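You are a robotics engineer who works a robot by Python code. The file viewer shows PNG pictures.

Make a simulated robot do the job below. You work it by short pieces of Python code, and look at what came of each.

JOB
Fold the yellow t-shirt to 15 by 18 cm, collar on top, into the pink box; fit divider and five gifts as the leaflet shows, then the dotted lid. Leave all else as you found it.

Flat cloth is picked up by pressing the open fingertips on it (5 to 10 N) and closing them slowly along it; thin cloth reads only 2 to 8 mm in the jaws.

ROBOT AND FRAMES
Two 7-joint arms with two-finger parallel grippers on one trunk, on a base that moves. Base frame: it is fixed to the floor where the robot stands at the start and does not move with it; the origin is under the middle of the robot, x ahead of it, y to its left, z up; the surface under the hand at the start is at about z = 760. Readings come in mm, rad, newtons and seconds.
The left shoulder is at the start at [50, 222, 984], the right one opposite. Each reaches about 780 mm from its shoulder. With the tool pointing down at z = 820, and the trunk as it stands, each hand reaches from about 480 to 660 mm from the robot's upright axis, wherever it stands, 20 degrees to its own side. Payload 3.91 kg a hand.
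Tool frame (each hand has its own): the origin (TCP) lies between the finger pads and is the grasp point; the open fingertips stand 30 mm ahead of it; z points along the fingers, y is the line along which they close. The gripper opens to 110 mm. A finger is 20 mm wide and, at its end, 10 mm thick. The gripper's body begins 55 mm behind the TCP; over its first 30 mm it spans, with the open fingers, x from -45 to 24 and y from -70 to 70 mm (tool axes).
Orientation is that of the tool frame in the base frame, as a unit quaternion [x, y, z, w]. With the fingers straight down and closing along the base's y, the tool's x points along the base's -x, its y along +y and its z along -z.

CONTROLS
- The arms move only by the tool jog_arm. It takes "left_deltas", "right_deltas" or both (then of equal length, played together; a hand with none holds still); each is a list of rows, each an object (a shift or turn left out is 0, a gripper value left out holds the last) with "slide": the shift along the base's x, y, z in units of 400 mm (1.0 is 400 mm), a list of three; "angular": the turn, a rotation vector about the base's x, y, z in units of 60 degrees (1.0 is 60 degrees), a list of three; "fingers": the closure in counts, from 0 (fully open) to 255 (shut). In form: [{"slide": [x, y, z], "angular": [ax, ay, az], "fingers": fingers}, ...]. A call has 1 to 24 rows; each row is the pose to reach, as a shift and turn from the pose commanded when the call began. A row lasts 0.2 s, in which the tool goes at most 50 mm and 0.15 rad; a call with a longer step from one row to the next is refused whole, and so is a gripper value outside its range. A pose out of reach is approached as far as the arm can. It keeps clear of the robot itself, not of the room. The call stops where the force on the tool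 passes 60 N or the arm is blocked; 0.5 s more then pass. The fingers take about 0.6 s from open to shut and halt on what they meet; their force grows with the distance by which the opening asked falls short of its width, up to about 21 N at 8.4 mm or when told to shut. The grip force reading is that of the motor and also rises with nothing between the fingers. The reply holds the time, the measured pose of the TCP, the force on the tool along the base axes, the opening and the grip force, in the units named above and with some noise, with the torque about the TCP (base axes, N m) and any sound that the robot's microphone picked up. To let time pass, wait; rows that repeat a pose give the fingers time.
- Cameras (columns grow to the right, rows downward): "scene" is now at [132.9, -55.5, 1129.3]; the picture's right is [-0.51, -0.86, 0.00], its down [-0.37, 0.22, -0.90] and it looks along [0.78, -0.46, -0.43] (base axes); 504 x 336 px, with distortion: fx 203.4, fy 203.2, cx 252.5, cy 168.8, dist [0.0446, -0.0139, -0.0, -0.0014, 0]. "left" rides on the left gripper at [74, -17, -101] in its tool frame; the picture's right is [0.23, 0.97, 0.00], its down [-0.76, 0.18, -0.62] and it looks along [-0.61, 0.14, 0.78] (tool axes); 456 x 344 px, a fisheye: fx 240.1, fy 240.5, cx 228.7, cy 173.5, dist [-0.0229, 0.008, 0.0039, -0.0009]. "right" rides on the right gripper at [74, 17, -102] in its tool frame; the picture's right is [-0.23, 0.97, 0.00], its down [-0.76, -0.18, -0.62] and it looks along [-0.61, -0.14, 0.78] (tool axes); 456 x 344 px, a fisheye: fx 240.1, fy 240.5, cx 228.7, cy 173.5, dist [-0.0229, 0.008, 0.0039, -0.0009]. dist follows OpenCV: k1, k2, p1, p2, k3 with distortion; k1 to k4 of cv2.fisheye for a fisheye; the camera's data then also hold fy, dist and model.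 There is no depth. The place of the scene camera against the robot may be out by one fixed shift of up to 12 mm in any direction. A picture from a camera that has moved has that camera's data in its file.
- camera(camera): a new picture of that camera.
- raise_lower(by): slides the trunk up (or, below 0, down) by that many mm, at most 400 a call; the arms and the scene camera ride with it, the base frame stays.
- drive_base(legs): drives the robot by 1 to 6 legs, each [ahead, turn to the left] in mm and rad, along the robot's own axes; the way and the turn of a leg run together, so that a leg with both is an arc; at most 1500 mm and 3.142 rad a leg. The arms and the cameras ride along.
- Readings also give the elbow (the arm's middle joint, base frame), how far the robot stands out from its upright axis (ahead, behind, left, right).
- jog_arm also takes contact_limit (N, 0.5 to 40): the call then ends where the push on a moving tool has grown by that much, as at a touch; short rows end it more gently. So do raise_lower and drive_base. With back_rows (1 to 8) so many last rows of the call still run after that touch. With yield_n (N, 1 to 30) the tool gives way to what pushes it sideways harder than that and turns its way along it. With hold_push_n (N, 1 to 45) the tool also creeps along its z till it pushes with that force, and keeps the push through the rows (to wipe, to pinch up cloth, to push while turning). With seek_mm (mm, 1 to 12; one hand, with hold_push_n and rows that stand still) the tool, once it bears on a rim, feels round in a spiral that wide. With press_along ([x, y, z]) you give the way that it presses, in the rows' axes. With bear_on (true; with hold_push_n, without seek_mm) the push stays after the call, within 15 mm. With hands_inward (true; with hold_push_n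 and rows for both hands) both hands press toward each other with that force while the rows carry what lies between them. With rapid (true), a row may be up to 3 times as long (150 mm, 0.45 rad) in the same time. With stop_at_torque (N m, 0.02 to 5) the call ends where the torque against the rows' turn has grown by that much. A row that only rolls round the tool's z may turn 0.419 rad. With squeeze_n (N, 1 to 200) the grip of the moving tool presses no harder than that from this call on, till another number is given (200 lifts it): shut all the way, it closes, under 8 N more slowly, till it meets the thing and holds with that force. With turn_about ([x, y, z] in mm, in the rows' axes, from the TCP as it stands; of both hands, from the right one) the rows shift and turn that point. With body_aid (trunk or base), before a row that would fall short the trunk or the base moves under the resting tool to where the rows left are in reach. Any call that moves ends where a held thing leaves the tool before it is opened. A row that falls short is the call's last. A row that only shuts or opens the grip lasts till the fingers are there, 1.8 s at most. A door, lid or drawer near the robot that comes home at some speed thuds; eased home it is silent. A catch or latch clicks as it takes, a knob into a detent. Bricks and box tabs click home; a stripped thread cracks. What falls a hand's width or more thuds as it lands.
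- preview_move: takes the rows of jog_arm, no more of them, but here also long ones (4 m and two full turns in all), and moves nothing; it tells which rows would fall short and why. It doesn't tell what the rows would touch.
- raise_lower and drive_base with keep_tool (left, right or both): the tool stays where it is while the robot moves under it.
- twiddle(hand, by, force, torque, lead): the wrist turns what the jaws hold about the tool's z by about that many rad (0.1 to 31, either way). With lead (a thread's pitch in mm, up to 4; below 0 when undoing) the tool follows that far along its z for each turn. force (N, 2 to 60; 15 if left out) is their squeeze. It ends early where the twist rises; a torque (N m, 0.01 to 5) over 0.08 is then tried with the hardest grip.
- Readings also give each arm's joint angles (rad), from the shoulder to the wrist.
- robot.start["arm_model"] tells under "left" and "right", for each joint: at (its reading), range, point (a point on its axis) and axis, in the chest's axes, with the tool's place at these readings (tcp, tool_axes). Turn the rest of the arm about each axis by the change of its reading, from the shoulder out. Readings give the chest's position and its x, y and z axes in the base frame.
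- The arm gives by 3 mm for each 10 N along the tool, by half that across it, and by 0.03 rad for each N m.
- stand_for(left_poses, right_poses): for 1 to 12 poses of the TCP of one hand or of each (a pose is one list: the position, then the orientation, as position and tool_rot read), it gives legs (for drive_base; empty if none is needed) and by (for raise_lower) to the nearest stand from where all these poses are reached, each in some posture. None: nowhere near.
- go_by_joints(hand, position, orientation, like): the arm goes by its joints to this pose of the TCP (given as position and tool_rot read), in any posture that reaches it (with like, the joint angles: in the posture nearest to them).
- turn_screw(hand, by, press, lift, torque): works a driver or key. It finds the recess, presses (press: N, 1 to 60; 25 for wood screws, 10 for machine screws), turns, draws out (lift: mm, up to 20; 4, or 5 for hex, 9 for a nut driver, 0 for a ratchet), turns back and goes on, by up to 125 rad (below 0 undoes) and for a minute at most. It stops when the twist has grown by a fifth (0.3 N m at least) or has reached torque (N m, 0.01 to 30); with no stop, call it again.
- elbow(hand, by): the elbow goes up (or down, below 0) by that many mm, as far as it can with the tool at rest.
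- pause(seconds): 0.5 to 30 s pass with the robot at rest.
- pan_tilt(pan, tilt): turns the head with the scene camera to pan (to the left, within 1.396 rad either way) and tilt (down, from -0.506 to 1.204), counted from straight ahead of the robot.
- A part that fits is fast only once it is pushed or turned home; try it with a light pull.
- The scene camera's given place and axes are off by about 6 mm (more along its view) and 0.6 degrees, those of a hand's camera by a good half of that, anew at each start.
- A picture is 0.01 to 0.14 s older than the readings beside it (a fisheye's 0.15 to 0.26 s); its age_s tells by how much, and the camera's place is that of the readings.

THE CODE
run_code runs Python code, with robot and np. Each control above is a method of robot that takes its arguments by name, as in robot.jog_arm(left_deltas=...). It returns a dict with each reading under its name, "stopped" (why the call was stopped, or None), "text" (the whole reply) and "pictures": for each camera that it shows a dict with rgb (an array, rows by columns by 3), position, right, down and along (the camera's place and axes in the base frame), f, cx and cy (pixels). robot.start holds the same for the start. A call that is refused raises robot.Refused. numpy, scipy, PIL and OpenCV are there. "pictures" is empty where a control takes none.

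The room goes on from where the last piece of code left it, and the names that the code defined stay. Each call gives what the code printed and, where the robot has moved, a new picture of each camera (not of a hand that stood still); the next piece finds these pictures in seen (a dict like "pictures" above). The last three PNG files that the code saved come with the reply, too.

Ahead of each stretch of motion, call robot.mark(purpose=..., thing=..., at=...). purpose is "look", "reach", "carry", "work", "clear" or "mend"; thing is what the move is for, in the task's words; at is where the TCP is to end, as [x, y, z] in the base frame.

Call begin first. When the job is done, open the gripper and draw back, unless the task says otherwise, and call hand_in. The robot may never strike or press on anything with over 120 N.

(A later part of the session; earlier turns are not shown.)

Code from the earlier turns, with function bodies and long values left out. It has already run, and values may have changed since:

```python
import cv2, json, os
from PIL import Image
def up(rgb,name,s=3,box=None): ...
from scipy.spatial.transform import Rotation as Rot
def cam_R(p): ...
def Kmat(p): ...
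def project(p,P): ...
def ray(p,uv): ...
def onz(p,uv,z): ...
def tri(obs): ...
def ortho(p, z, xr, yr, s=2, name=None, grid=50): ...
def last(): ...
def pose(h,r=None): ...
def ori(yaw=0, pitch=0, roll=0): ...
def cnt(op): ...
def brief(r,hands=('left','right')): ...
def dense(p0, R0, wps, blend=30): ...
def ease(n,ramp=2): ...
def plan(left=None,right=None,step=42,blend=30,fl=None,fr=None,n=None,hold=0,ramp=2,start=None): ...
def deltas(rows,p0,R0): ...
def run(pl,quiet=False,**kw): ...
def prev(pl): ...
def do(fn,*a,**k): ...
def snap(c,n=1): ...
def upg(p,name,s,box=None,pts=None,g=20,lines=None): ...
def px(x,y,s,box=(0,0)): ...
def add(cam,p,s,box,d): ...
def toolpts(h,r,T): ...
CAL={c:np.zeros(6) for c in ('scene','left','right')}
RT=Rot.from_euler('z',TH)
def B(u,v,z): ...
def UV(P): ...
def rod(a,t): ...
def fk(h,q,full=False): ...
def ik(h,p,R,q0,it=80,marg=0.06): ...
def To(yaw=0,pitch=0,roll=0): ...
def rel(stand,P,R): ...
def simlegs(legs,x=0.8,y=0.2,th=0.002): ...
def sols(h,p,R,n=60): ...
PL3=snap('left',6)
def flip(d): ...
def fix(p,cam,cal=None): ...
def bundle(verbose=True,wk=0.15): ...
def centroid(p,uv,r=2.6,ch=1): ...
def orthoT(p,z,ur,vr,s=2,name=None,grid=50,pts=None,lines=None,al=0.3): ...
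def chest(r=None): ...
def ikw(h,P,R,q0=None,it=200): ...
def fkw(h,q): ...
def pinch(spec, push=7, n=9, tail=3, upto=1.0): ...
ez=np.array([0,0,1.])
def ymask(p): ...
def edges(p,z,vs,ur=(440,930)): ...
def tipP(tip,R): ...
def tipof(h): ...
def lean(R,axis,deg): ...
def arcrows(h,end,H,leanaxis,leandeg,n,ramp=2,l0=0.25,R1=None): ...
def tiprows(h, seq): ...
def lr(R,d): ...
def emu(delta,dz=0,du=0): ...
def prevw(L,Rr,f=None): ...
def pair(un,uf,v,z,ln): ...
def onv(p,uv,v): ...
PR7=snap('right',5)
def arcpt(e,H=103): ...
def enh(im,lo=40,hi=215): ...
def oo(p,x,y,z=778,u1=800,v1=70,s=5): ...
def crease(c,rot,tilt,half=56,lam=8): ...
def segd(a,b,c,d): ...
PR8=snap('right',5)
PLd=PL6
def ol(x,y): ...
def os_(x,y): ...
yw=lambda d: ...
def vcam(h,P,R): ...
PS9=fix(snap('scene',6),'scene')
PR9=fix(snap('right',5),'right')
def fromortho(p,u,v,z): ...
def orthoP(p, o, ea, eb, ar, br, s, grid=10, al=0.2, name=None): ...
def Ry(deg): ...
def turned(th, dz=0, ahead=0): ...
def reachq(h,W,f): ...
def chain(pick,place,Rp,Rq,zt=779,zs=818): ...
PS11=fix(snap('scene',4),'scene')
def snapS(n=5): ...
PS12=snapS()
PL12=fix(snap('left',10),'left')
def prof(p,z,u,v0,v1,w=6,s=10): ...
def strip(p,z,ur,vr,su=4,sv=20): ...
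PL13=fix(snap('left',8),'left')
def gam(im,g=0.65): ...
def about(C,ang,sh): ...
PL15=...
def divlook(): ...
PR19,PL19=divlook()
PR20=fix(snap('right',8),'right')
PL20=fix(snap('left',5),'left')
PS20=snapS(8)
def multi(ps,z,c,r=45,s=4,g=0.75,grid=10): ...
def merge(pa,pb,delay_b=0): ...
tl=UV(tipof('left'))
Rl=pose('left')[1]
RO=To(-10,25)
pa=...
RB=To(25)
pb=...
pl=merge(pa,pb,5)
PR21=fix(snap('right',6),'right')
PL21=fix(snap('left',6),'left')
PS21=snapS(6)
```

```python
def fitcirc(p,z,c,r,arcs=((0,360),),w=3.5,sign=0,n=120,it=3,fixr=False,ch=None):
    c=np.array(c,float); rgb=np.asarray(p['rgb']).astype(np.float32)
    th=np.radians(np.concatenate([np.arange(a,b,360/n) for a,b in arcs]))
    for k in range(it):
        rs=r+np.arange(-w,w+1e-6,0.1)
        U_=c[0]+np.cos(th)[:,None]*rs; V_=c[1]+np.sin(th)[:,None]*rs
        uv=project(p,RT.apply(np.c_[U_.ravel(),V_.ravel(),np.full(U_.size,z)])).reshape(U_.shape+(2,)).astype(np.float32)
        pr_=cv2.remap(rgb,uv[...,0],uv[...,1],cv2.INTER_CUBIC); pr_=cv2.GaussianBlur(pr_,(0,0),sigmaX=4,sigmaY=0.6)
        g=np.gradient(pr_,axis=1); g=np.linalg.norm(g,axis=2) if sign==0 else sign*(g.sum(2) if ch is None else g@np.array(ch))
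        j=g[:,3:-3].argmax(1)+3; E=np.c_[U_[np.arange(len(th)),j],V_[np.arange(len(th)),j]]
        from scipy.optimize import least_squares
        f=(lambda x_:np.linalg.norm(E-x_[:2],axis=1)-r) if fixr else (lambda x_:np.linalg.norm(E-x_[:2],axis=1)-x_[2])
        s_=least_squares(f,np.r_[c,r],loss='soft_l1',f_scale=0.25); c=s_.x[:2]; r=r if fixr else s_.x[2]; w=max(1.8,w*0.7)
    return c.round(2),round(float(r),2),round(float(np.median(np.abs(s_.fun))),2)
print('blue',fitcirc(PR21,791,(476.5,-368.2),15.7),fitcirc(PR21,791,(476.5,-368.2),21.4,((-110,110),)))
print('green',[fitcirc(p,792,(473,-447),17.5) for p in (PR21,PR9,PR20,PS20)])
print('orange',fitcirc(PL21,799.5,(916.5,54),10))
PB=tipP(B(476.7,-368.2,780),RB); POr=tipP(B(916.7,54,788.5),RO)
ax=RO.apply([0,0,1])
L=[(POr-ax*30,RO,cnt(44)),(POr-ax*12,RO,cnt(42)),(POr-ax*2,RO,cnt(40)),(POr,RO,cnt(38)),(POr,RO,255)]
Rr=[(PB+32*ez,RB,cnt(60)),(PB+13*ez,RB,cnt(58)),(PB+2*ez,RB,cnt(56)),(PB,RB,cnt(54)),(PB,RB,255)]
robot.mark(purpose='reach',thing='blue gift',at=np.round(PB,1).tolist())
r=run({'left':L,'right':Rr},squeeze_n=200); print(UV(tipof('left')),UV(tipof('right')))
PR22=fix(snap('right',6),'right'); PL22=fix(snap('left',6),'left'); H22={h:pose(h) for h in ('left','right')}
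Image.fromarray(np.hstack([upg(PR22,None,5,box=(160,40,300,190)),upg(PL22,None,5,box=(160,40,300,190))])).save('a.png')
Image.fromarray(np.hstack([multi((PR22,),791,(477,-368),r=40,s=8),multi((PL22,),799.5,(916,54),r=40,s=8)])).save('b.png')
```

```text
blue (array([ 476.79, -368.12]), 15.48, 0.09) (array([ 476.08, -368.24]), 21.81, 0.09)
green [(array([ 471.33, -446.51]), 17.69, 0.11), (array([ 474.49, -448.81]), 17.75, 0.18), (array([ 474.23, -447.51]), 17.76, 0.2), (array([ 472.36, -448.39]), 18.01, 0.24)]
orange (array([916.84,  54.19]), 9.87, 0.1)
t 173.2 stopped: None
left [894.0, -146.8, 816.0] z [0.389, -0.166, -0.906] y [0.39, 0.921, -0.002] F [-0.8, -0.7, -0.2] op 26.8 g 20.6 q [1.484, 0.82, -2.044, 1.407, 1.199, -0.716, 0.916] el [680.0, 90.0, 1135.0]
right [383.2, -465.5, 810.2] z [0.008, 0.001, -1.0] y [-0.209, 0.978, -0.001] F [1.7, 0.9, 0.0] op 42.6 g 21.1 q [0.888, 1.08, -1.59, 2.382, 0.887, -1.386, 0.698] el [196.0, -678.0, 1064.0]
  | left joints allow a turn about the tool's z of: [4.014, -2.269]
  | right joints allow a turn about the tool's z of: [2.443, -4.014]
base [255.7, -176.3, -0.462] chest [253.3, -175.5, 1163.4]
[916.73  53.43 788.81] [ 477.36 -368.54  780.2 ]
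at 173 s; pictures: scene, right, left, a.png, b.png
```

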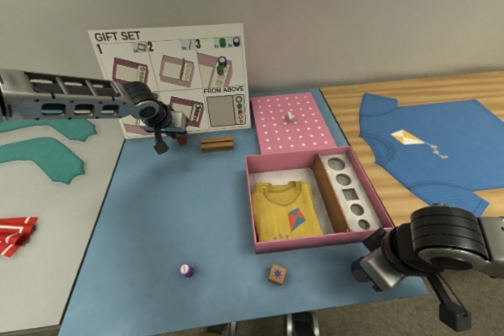

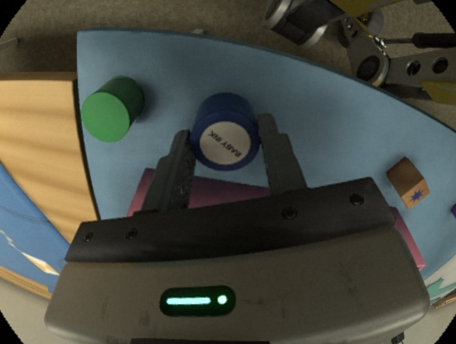

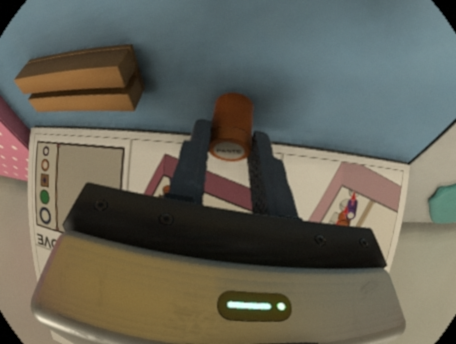

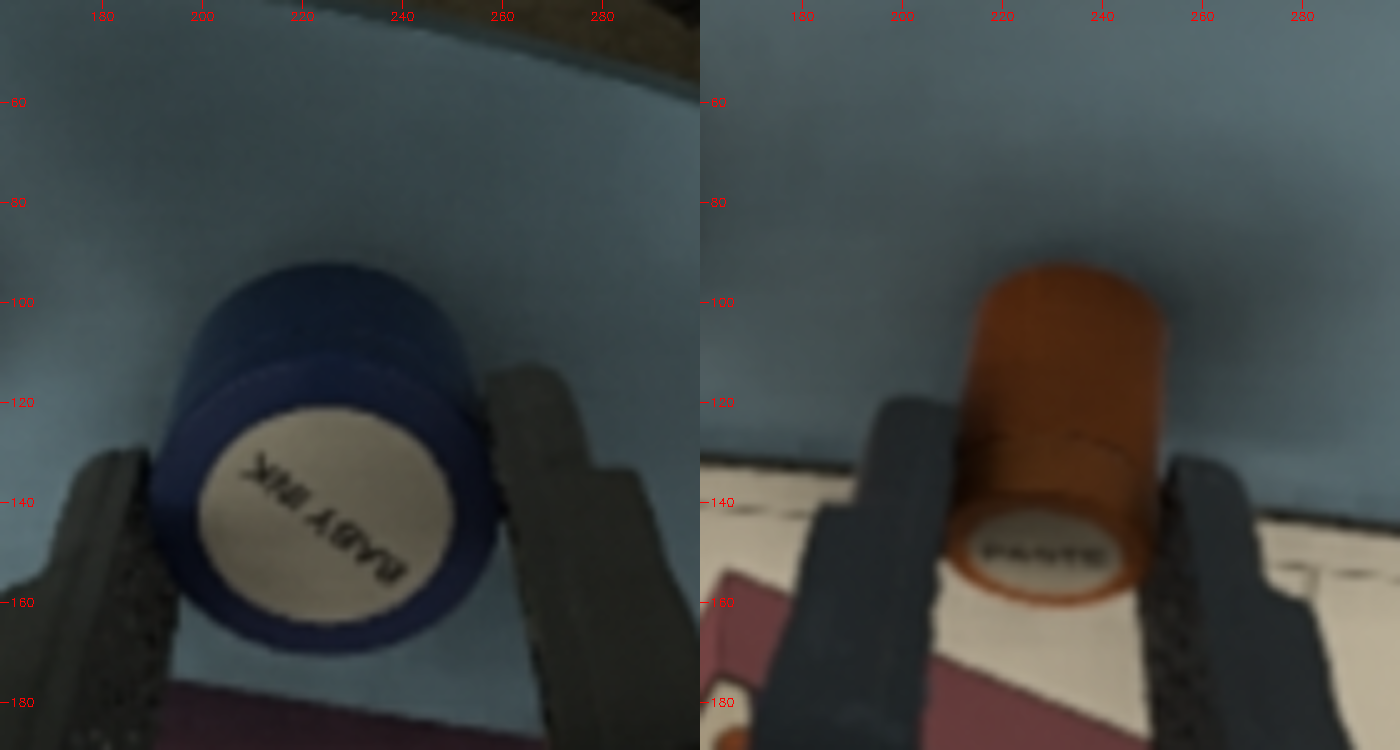

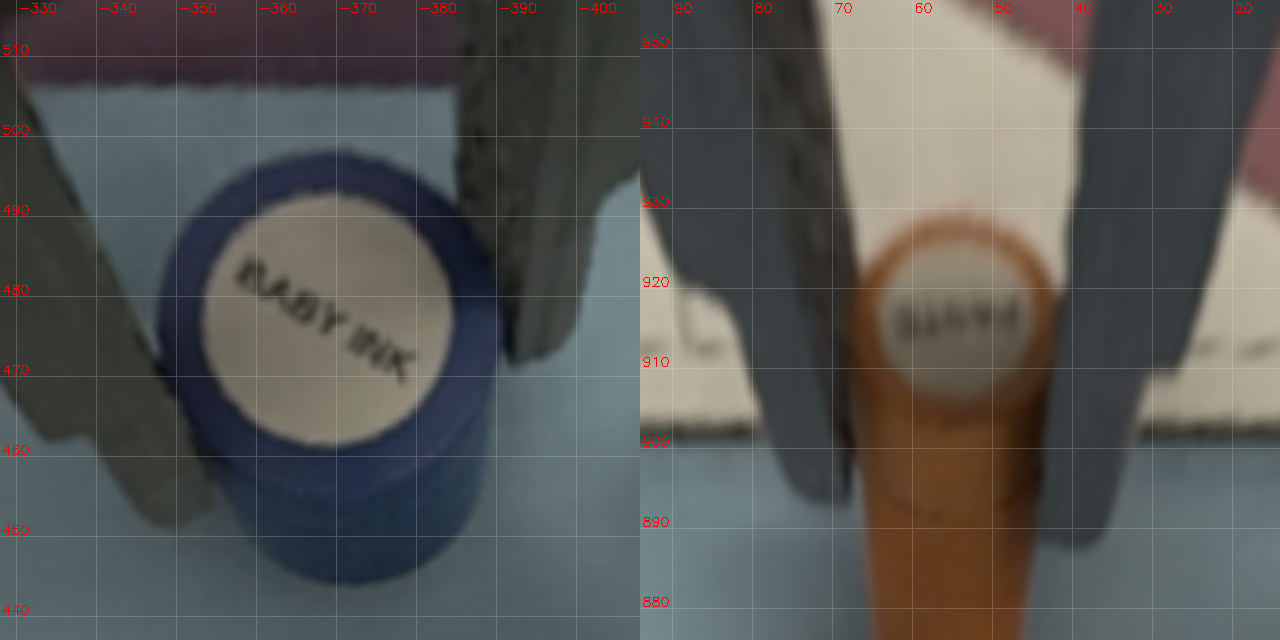

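```python
print({k:type(globals()[k]['position']).__name__ for k in ('PS3','PR3','PL3','PR7','PR8','PLd','PLd2','PR9')}, CAL)
print('blue label',fitcirc(PR22,791,(477,-368.8),15.7),'top',fitcirc(PR22,791,(476.5,-369),21.4,((-40,70),)),'base',fitcirc(PR22,760,(476.5,-369),21.4,((130,260),),fixr=True),fitcirc(PR22,760,(476.5,-369),21.4,((130,260),)))
print('orange label',fitcirc(PL22,799.5,(916.5,54),9.9),'base',fitcirc(PL22,760,(916.5,54),13.4,((110,240),),fixr=True),fitcirc(PL22,760,(916.5,54),13.4,((110,240),)))
for nm,p in (('PR7',PR7),('PR7f',fix(PR7,'right')),('PR8',PR8),('PR8f',fix(PR8,'right')),('PL12',PL12),('PL13',PL13),('PL15',PL15),('PL19',PL19),('PL20',PL20),('PS21',PS21)):
    print(nm,UV(p['position']).round(0),[fitcirc(p,812.5,c,r,sign=1,w=5,it=4) for c,r in (((731,-387),23),((681,-387),18.8),((597.5,-387),15))])
```

```text
{'PS3': 'ndarray', 'PR3': 'ndarray', 'PL3': 'ndarray', 'PR7': 'ndarray', 'PR8': 'ndarray', 'PLd': 'ndarray', 'PLd2': 'ndarray', 'PR9': 'ndarray'} {'scene': array([-3.15, -3.09,  9.16,  0.19, -0.36,  0.56]), 'left': array([ 0.38, -0.3 , -5.99, -0.21,  0.06, -0.1 ]), 'right': array([ 1.08,  0.53, -5.92, -0.43,  0.13, -0.02]), 'shift': array([ 6.08,  3.03,  3.45, -0.  ,  0.  , -0.  ])}
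blue label (array([ 477.09, -368.84]), 15.53, 0.09) top (array([ 476.75, -368.98]), 21.49, 0.01) base (array([ 476.21, -369.02]), 21.4, 0.05) (array([ 476.  , -369.08]), 21.22, 0.05)
orange label (array([918.13,  54.41]), 11.07, 0.4) base (array([917.33,  54.41]), 13.4, 0.1) (array([917.7 ,  54.38]), 13.68, 0.08)
PR7 [ 529. -311. 1061.] [(array([ 726.56, -388.25]), 22.16, 0.19), (array([ 677.64, -387.77]), 18.42, 0.12), (array([ 596.65, -387.27]), 14.62, 0.1)]
PR7f [ 526. -311. 1066.] [(array([ 729.77, -388.76]), 22.76, 0.2), (array([ 679.45, -388.25]), 18.87, 0.11), (array([ 596.44, -387.72]), 14.94, 0.1)]
PR8 [ 572. -385.  921.] [(array([ 726.22, -386.15]), 21.74, 0.11), (array([ 678.54, -385.86]), 18.16, 0.09), (array([ 600.28, -379.96]), 9.95, 0.41)]
PR8f [ 569. -389.  925.] [(array([ 730.26, -388.55]), 22.64, 0.1), (array([ 680.62, -388.35]), 18.89, 0.09), (array([ 599.84, -381.16]), 9.16, 0.45)]
PL12 [ 549. -359. 1031.] [(array([ 733.56, -385.98]), 22.8, 0.11), (array([ 683.  , -385.63]), 18.96, 0.1), (array([ 599.74, -385.12]), 14.83, 0.19)]
PL13 [ 553. -358. 1013.] [(array([ 733.29, -386.98]), 22.8, 0.12), (array([ 682.89, -386.54]), 18.97, 0.1), (array([ 600.04, -385.82]), 14.57, 0.41)]
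PL15 [ 533. -360.  998.] [(array([ 732.84, -387.12]), 22.88, 0.15), (array([ 682.16, -386.56]), 18.95, 0.1), (array([ 602.27, -386.12]), 6.76, 0.34)]
PL19 [ 535. -359.  974.] [(array([ 731.95, -386.92]), 22.78, 0.11), (array([ 681.48, -386.42]), 18.95, 0.11), (array([ 604.19, -385.16]), 9.88, 0.49)]
PL20 [ 535. -359.  914.] [(array([ 733.81, -387.17]), 23.02, 0.22), (array([ 682.9 , -386.71]), 19.18, 0.09), (array([ 598.59, -385.89]), 15.31, 0.09)]
PS21 [ 422. -130. 1257.] [(array([ 729.45, -391.01]), 22.71, 0.27), (array([ 678.8, -390.8]), 18.75, 0.22), (array([ 595.32, -390.13]), 14.84, 0.25)]
at 173 s; pictures: none, as the robot has not moved
```

```python
GB={}
def held(h,base,Hp): GB[h]=(Hp[1].inv().apply(B(*base)-Hp[0]),Hp[1])   # base centre in the tool frame, orientation at the grip
def gpose(h,base,dyaw=0):
    R_=Rot.from_euler('z',dyaw,degrees=True)*GB[h][1]; return B(*base)-R_.apply(GB[h][0]),R_
def gbase(h):
    P_,R_=pose(h); return UV(P_+R_.apply(GB[h][0]))
held('right',(476.2,-369.0,760),H22['right']); held('left',(917.3,54.4,760),H22['left'])
print(GB['right'][0],GB['left'][0])
Wr=[gpose('right',(478,-369,800)),gpose('right',(497,-371,858)),gpose('right',(600,-380,866)),gpose('right',(726,-388.5,862)),gpose('right',(728.5,-388.8,827))]
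Wl=[gpose('left',(914,54,790)),gpose('left',(880,40,850),-3),gpose('left',(730,-70,866),-22)]
pl=merge(plan(right=Wr,blend=22,step=42),plan(left=Wl,blend=25,step=36)); pv=prev(pl)
for (a,Ra,_),(b,Rb,_) in zip(pl['left'],pl['right']): print(UV(a+Ra.apply(GB['left'][0])).round(0),UV(b+Rb.apply(GB['right'][0])).round(0))
```

```text
[ 1.4   0.09 50.19] [11.83  1.11 56.27]
11 rows; every row is in reach
[916.  54. 772.] [ 477. -369.  774.]
[911.  53. 794.] [ 479. -369.  800.]
[894.  46. 825.] [ 491. -370.  839.]
[875.  36. 849.] [ 518. -373.  860.]
[846.  15. 854.] [ 558. -376.  863.]
[817.  -6. 857.] [ 599. -380.  866.]
[788. -27. 860.] [ 639. -383.  865.]
[759. -49. 863.] [ 680. -385.  863.]
[740. -63. 865.] [ 719. -388.  861.]
[730. -70. 866.] [ 728. -389.  841.]
[730. -70. 866.] [ 729. -389.  827.]
at 173 s; pictures: scene
```

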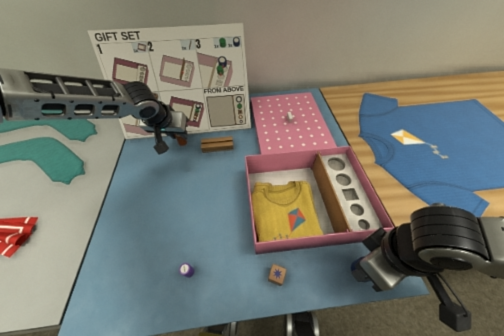

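```python
robot.mark(purpose='carry',thing='blue gift',at=np.round(Wr[-1][0]-26*ez,1).tolist())
r=run(pl); print(gbase('right'),gbase('left'))
PR23=fix(snap('right',8),'right'); gb=gbase('right')
print('label',fitcirc(PR23,gb[2]+31,gb[:2],15.5),'base',fitcirc(PR23,gb[2],gb[:2],21.4,((140,250),),fixr=True,w=2,sign=1))
print('green pocket',fitcirc(PR23,812.5,(678.5,-388.5),18.9,sign=1))
Image.fromarray(np.hstack([gam(orthoT(PR23,812.5,(600,780),(-440,-330),6,grid=10,al=0.15),0.8)])).save('a.png'); upg(PR23,'b.png',2.2)
```

```text
t 175.9 stopped: None
right [625.5, -541.0, 877.1] z [0.008, 0.003, -1.0] y [-0.209, 0.978, 0.001] F [-0.4, 0.1, 0.9] op 42.6 g 20.6 q [1.239, 0.59, -1.391, 1.484, 1.299, -1.529, 0.204] el [353.0, -640.0, 1082.0]
left [686.0, -221.8, 922.2] z [0.301, -0.304, -0.904] y [0.708, 0.706, -0.002] F [0.6, 0.6, -1.2] op 26.8 g 21.2 q [1.702, 0.885, -1.988, 2.232, 1.012, -1.068, 1.194] el [675.0, 107.0, 1182.0]
  | left joints allow a turn about the tool's z of: [4.538, -1.92]
  | right joints allow a turn about the tool's z of: [3.142, -3.142]
base [255.7, -176.3, -0.462] chest [253.4, -175.6, 1163.0]
[ 729.19 -388.63  826.9 ] [729.99 -69.98 866.27]
label (array([ 730.18, -388.52]), 15.54, 0.08) base (array([ 731.14, -388.13]), 21.4, 0.44)
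green pocket (array([ 678.29, -388.96]), 18.97, 0.09)
at 176 s; pictures: scene, right, left, a.png, b.png
```

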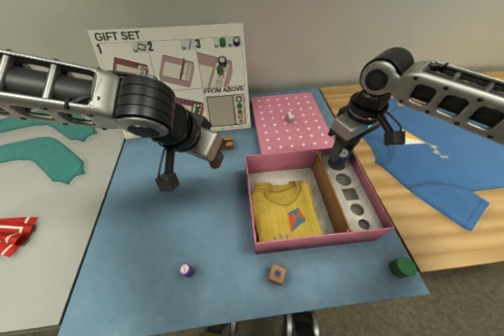

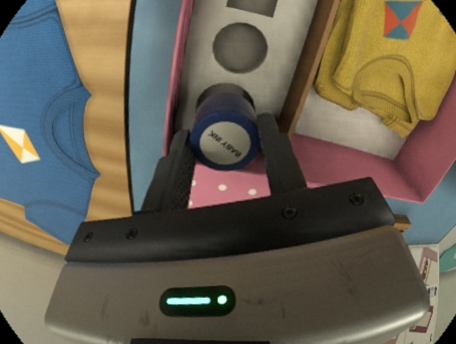

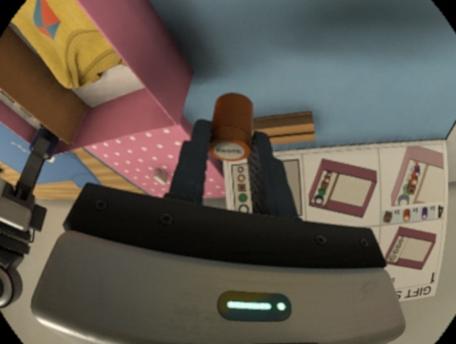

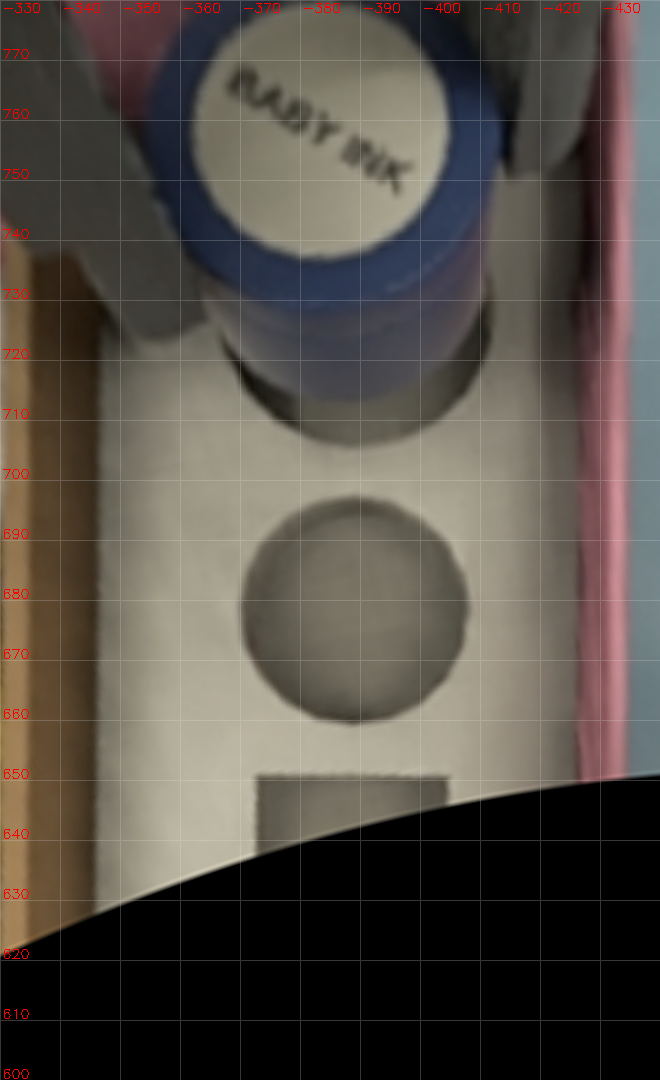

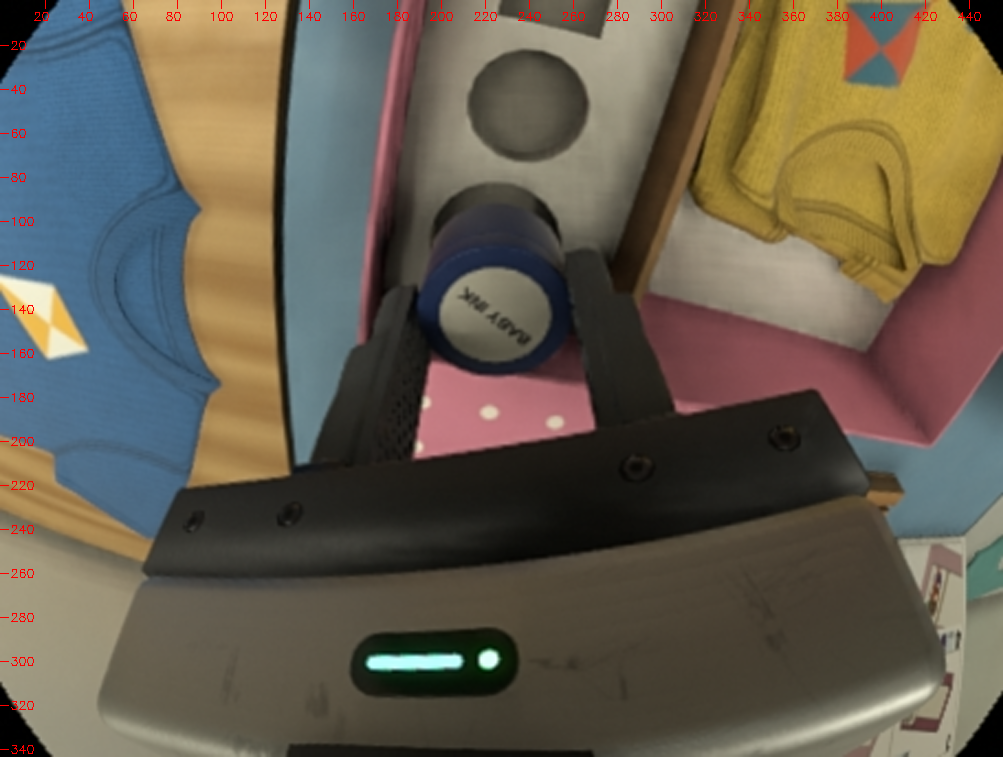

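```python
print('blue pocket',fitcirc(PR23,812.5,(728.7,-389.3),22.8,((115,245),),sign=1,fixr=True,w=2))
rows=tiprows('right',[(-0.5,-0.8,-d,None) for d in (5,11,16,21,24.4)])
r=run({'right':rows},contact_limit=5); print(gbase('right'))
PR24=fix(snap('right',5),'right'); gb=gbase('right'); print('label',fitcirc(PR24,gb[2]+31,gb[:2],15.5)); upg(PR24,'a.png',4,box=(130,20,330,200))
```

```text
blue pocket (array([ 728.36, -389.46]), 22.8, 0.1)
t 177.4 stopped: None
right [624.0, -541.6, 852.8] z [0.008, 0.001, -1.0] y [-0.209, 0.978, -0.001] F [1.1, 1.4, 1.4] op 42.6 g 21.0 q [1.197, 0.583, -1.405, 1.459, 1.265, -1.484, 0.192] el [351.0, -637.0, 1071.0]
  | right joints allow a turn about the tool's z of: [3.316, -3.142]
base [255.7, -176.3, -0.462] chest [253.3, -175.6, 1163.0]
[ 727.89 -389.64  802.6 ]
label (array([ 728.7 , -389.36]), 15.52, 0.09)
at 177 s; pictures: scene, right, a.png
```

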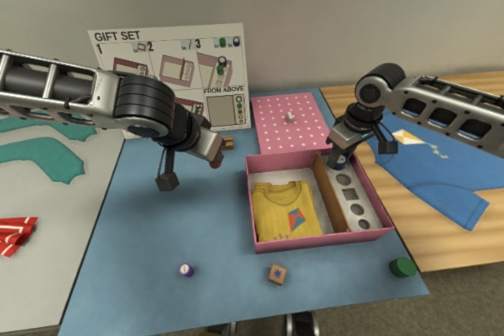

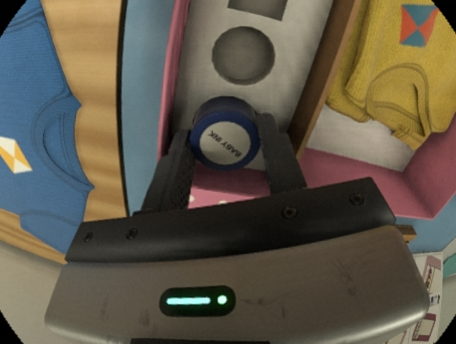

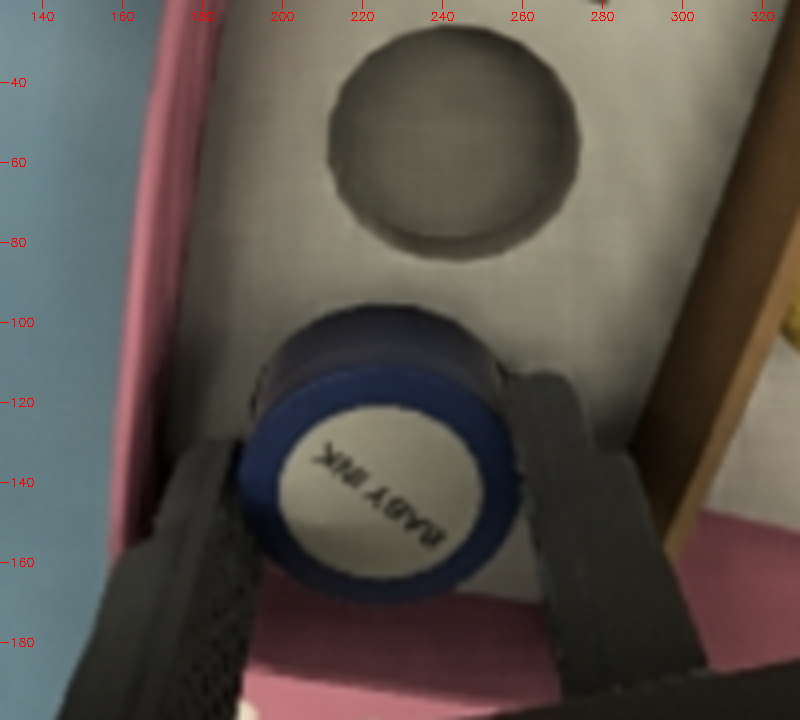

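```python
for z in (790,792,794): print(z,[fitcirc(p,z,(471.5,-446.5),17.6)[:2] for p in (PR21,PR22)])
print('base',[fitcirc(p,760,(471.5,-446.5),17.6,((70,170),),fixr=True) for p in (PR21,PR22)])
Pn,Rn=pose('right'); t_=UV(tipof('right'))
robot.mark(purpose='clear',thing='blue gift',at=np.round(Pn+45*ez,1).tolist())
r=run({'right':[(Pn,Rn,cnt(47.5))]},quiet=True); print(r['right_opening'],r['right_ft_force'])
PR25=fix(snap('right',5),'right'); 
for z in (830,832,834): print(z,fitcirc(PR25,z,(728.5,-389.4),15.5))
PG=tipP(B(471.6,-446.6,780.5),RB)
Wr=[(tipP(B(t_[0],t_[1],852),RB),RB),(tipP(B(t_[0]-40,t_[1]-5,872),RB),RB),(tipP(B(505,-440,868),RB),RB),(tipP(B(473,-446.4,835),RB),RB),(PG,RB)]
pl=plan(right=Wr,blend=22,step=42,fr=[(0.2,cnt(50))]); pl['right']+=[(PG,RB,255)]
pv=prev(pl); print([UV(a+Ra.apply([0,0,30])).round(0).tolist() for a,Ra,_ in pl['right']])
if 'every row' in pv['text']:
    robot.mark(purpose='reach',thing='green gift',at=np.round(PG,1).tolist())
    r=run(pl); print(UV(tipof('right')))
    PR26=fix(snap('right',6),'right'); H26=pose('right'); PS26=snapS(6)
    print('top',fitcirc(PR26,792,(471.5,-446.5),17.6,((-40,80),(140,260))),'base',fitcirc(PR26,760,(471.5,-446.5),17.6,((140,260),),fixr=True))
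    Image.fromarray(np.hstack([upg(PR26,None,5,box=(160,40,300,190)),upg(PS26,None,7.5,box=(300,140,400,240))])).save('a.png')
```

```text
790 [(array([ 472.14, -447.27]), 17.9), (array([ 472.26, -447.89]), 18.04)]
792 [(array([ 471.33, -446.51]), 17.69), (array([ 471.1 , -446.85]), 17.75)]
794 [(array([ 470.52, -445.75]), 17.49), (array([ 469.94, -445.82]), 17.46)]
base [(array([ 471.42, -445.9 ]), 17.6, 0.1), (array([ 471.1 , -446.56]), 17.6, 0.1)]
47.6 [0.2, 0.9, 0.0]
830 (array([ 730.46, -389.42]), 15.82, 0.02)
832 (array([ 729.25, -389.64]), 15.58, 0.01)
834 (array([ 728.03, -389.87]), 15.33, 0.01)
12 rows; every row is in reach
[[729.0, -389.0, 836.0], [719.0, -390.0, 857.0], [682.0, -396.0, 871.0], [643.0, -406.0, 871.0], [604.0, -415.0, 870.0], [564.0, -425.0, 869.0], [525.0, -435.0, 868.0], [491.0, -443.0, 854.0], [473.0, -446.0, 821.0], [472.0, -447.0, 794.0], [472.0, -447.0, 780.0], [472.0, -447.0, 780.0]]
t 181.2 stopped: None
right [360.6, -540.3, 810.6] z [0.001, -0.006, -1.0] y [-0.219, 0.976, -0.006] F [1.0, 1.4, 0.6] op 34.6 g 21.2 q [0.857, 1.339, -1.515, 2.327, 0.984, -1.237, 0.405] el [133.0, -682.0, 1106.0]
  | right joints allow a turn about the tool's z of: [2.618, -3.491]
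base [255.7, -176.3, -0.462] chest [253.3, -175.5, 1162.5]
[ 471.79 -446.74  780.6 ]
top (array([ 471.  , -447.25]), 17.65, 0.17) base (array([ 470.67, -446.85]), 17.6, 0.1)
at 181 s; pictures: scene, right, a.png
```

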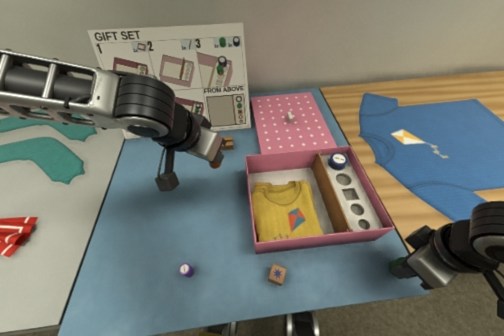

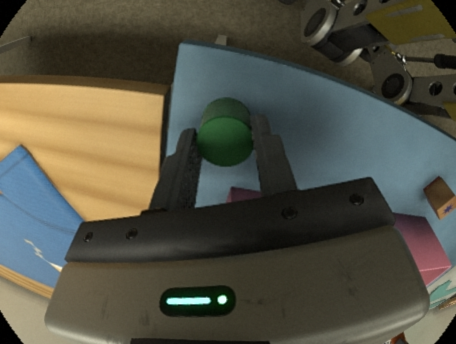

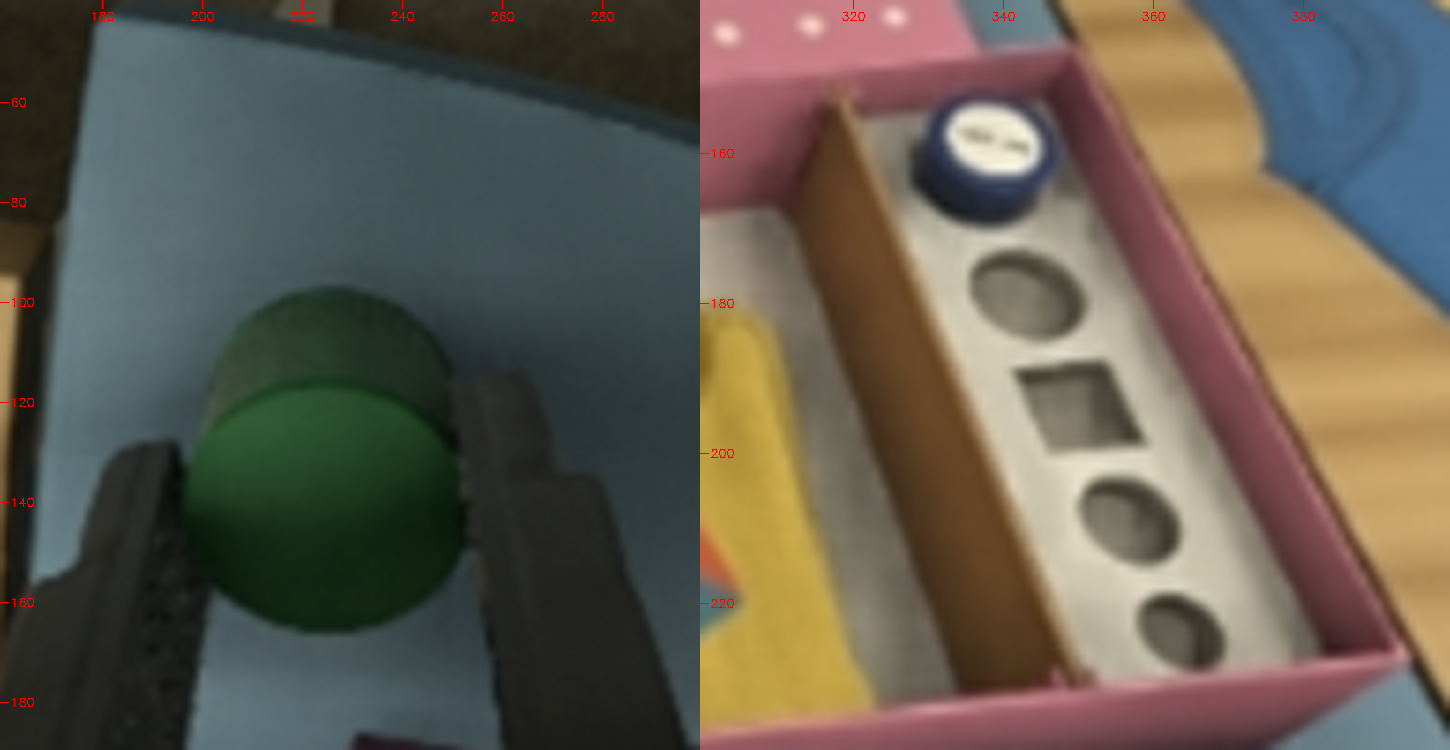

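```python
held('right',(470.7,-446.85,760),H26); print(GB['right'][0])
Wr=[gpose('right',(472,-446.5,800)),gpose('right',(492,-441,858)),gpose('right',(580,-415,866)),gpose('right',(675,-390,860)),gpose('right',(678.3,-389,827))]
pl=plan(right=Wr,blend=22,step=42); pv=prev(pl); print([UV(b+Rb.apply(GB['right'][0])).round(0).tolist() for b,Rb,_ in pl['right']])
if 'every row' in pv['text']:
    robot.mark(purpose='carry',thing='green gift',at=np.round(Wr[-1][0]-26*ez,1).tolist())
    r=run(pl); gb=gbase('right'); print(gb)
    PR27=fix(snap('right',8),'right')
    print('top',fitcirc(PR27,gb[2]+32,gb[:2],17.6,((-40,80),(140,260))))
    print('pocket',fitcirc(PR27,812.5,(678.3,-389),18.9,((115,245),),sign=1,fixr=True,w=2))
    Image.fromarray(gam(orthoT(PR27,812.5,(560,740),(-440,-330),6,grid=10,al=0.15),0.8)).save('a.png')
```

```text
[ 1.02  0.49 50.6 ]
10 rows; every row is in reach
[[471.0, -447.0, 774.0], [473.0, -446.0, 800.0], [485.0, -443.0, 839.0], [511.0, -435.0, 860.0], [550.0, -424.0, 863.0], [589.0, -413.0, 865.0], [629.0, -402.0, 863.0], [667.0, -392.0, 860.0], [677.0, -389.0, 840.0], [678.0, -389.0, 827.0]]
t 183.7 stopped: None
right [575.8, -529.9, 877.1] z [0.001, -0.006, -1.0] y [-0.219, 0.976, -0.006] F [1.4, -0.1, 0.5] op 34.6 g 20.8 q [1.206, 0.721, -1.4, 1.733, 1.285, -1.543, 0.312] el [318.0, -658.0, 1081.0]
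  | right joints allow a turn about the tool's z of: [2.967, -3.316]
base [255.7, -176.2, -0.462] chest [253.3, -175.6, 1162.0]
[ 678.2  -388.85  826.5 ]
top (array([ 677.96, -389.36]), 18.16, 0.23)
pocket (array([ 677.6 , -389.37]), 18.9, 0.1)
at 184 s; pictures: scene, right, a.png
```

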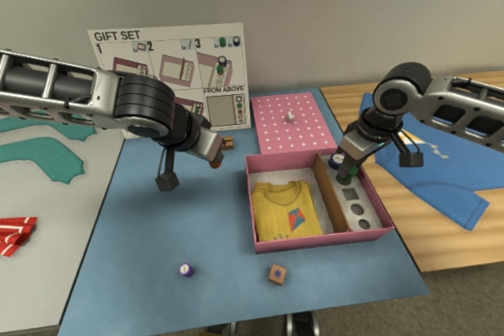

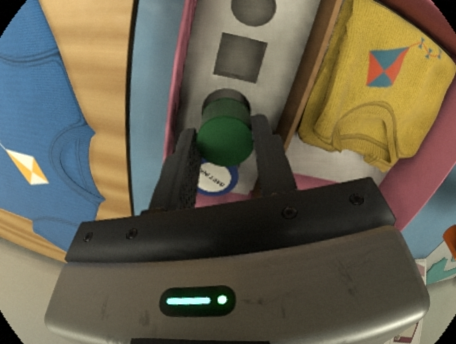

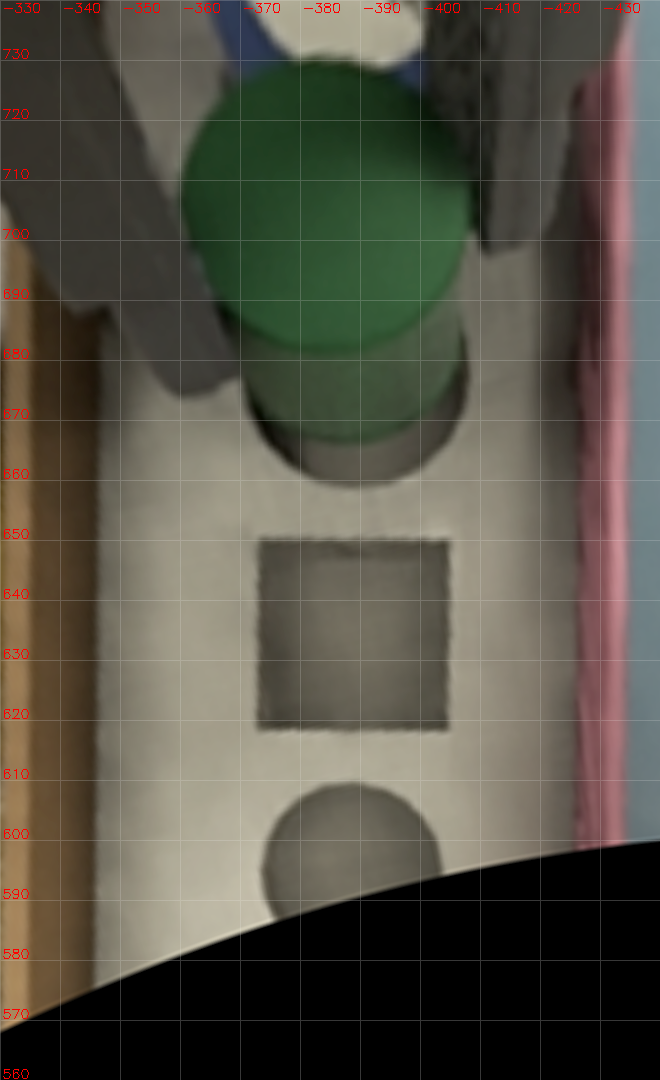

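```python
rows=tiprows('right',[(-0.35,-0.45,-d,None) for d in (5,11,16,21,24.5)])
r=run({'right':rows},contact_limit=5); gb=gbase('right'); print(gb)
PR28=fix(snap('right',5),'right'); print('top',fitcirc(PR28,gb[2]+32,gb[:2],17.6,((-40,80),(140,260)))); upg(PR28,'a.png',4,box=(130,0,330,200))
Image.fromarray(multi((PR21,PR22,PR7f if 'PR7f' in globals() else fix(PR7,'right'),PS26),792,(490,-182),r=28,s=6.5,grid=5)).save('b.png')
```

```text
t 185.1 stopped: None
right [575.1, -530.6, 853.1] z [0.003, -0.006, -1.0] y [-0.217, 0.976, -0.006] F [1.1, 1.3, -0.7] op 34.6 g 21.5 q [1.164, 0.712, -1.417, 1.705, 1.248, -1.497, 0.302] el [316.0, -656.0, 1071.0]
  | right joints allow a turn about the tool's z of: [2.793, -3.316]
base [255.7, -176.3, -0.462] chest [253.4, -175.6, 1162.1]
[ 677.77 -389.65  802.5 ]
top (array([ 678.07, -390.06]), 17.6, 0.08)
at 185 s; pictures: scene, right, a.png, b.png
```

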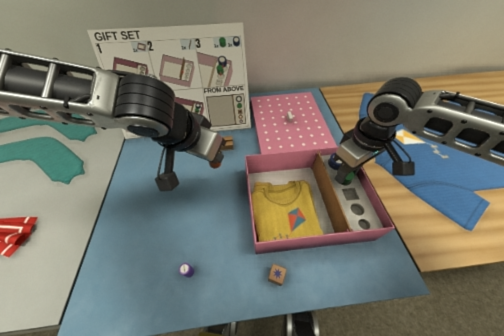

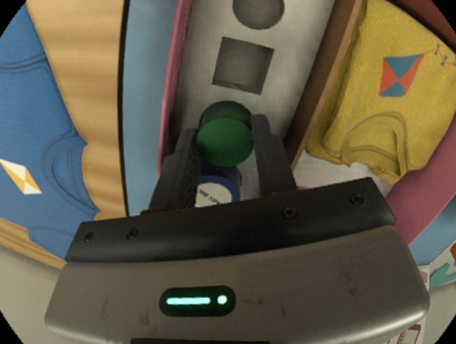

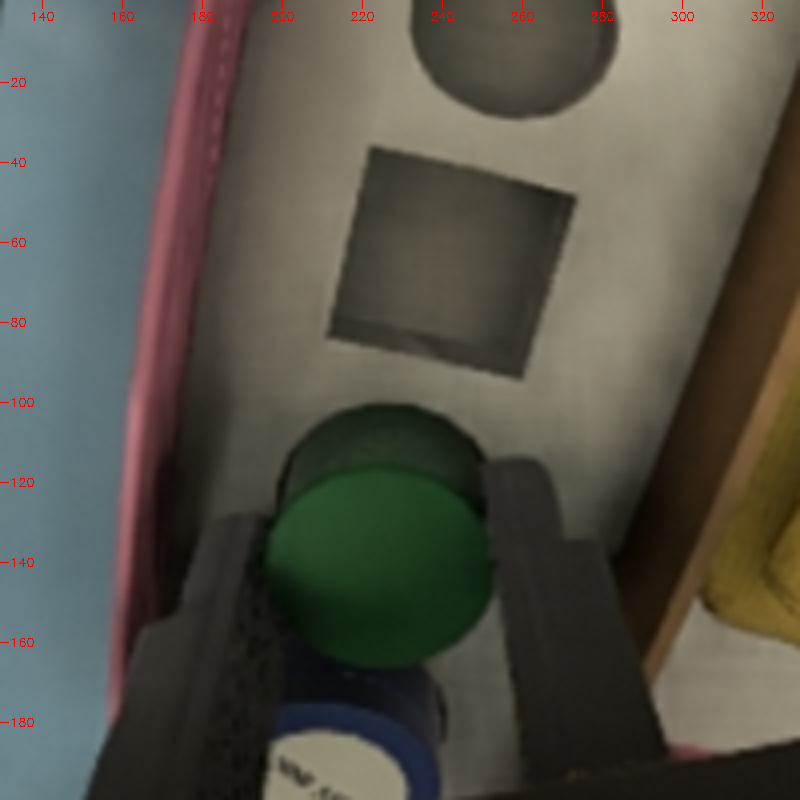

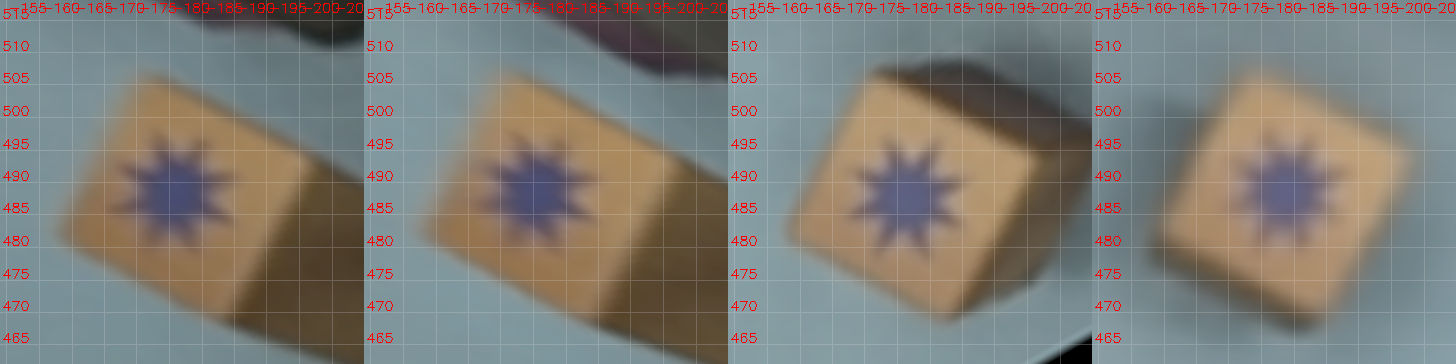

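```python
Pn,Rn=pose('right'); t_=UV(tipof('right'))
Wr=[(tipP(B(t_[0],t_[1],858),RB),RB),(tipP(B(t_[0]-2,t_[1]-40,876),RB),RB),(tipP(B(655,-545,882),To(10)),To(10))]
Wl=[gpose('left',(640,-250,868),-30),gpose('left',(599,-383,864),-35),gpose('left',(598,-386.3,827),-35)]
pl=merge(plan(right=Wr,blend=20,step=42),plan(left=Wl,blend=22,step=42),2); pv=prev(pl)
for (a,Ra,_),(b,Rb,_) in zip(pl['left'],pl['right']): print(UV(a+Ra.apply(GB['left'][0])).round(0),UV(b+Rb.apply([0,0,30])).round(0))
prevw([Wl[0],Wl[1],gpose('left',(598,-386.3,799),-35)],[Wr[-1]]*3);
```

```text
13 rows; every row is in reach
[730. -70. 866.] [ 679. -390.  836.]
[730. -70. 866.] [ 679. -395.  859.]
[724. -82. 866.] [ 676. -430.  875.]
[ 711. -107.  867.] [ 670. -468.  878.]
[ 693. -145.  867.] [ 662. -506.  880.]
[ 674. -183.  867.] [ 657. -532.  881.]
[ 655. -220.  868.] [ 655. -545.  882.]
[ 638. -258.  868.] [ 655. -545.  882.]
[ 625. -298.  867.] [ 655. -545.  882.]
[ 613. -339.  865.] [ 655. -545.  882.]
[ 601. -377.  863.] [ 655. -545.  882.]
[ 598. -385.  841.] [ 655. -545.  882.]
[ 598. -386.  827.] [ 655. -545.  882.]
every row is in reach
at 185 s; pictures: scene
```

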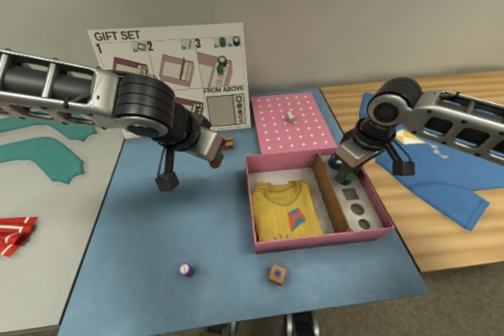

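```python
robot.mark(purpose='clear',thing='green gift',at=np.round(Wr[-1][0],1).tolist())
r=run({'right':[(Pn,Rn,cnt(40.5))]},quiet=True)
robot.mark(purpose='carry',thing='orange gift',at=np.round(Wl[-1][0]-26*ez,1).tolist())
r=run(pl); gb=gbase('left'); print(gb, np.degrees((pose('left')[1]*Wl[-1][1].inv()).as_rotvec()))
PL29=fix(snap('left',8),'left'); PR29=fix(snap('right',4),'right')
print('pocket',fitcirc(PL29,812.5,(598,-386.3),15.1,((70,200),),sign=1,fixr=True,w=2.5),fitcirc(PL29,812.5,(598,-386.3),15.1,((70,200),),sign=1,w=2.5),'purple',fitcirc(PL29,812.5,(563,-386.3),12,sign=1))
Image.fromarray(gam(orthoT(PL29,812.5,(530,700),(-440,-330),6,grid=10,al=0.15),0.8)).save('a.png')
Image.fromarray(np.hstack([upg(PL22,None,5,box=(160,40,300,190)),upg(PL29,None,5,box=(160,40,300,190))])).save('b.png')
```

```text
t 188.7 stopped: None
right [517.5, -676.6, 912.2] z [0.002, 0.004, -1.0] y [0.054, 0.999, 0.004] F [1.9, -1.1, 0.6] op 40.8 g 0.0 q [1.229, 1.051, -1.312, 1.642, 1.405, -1.539, 0.162] el [229.0, -689.0, 1114.0]
left [489.2, -499.1, 882.3] z [0.217, -0.359, -0.908] y [0.848, 0.529, -0.007] F [0.0, 0.3, 0.9] op 26.8 g 20.6 q [1.491, -0.246, -1.869, 1.538, 1.056, -1.18, 1.403] el [610.0, -206.0, 1136.0]
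  | left joints allow a turn about the tool's z of: [4.538, -2.269]
  | right joints allow a turn about the tool's z of: [2.793, -3.142]
base [255.7, -176.3, -0.462] chest [253.4, -175.5, 1164.2]
[ 597.53 -386.41  826.25] [ 0.03  0.35 -0.1 ]
pocket (array([ 599.15, -388.17]), 15.1, 0.05) (array([ 599.07, -388.07]), 14.99, 0.01) purple (array([ 563.78, -387.83]), 11.87, 0.31)
at 189 s; pictures: scene, right, left, a.png, b.png
```

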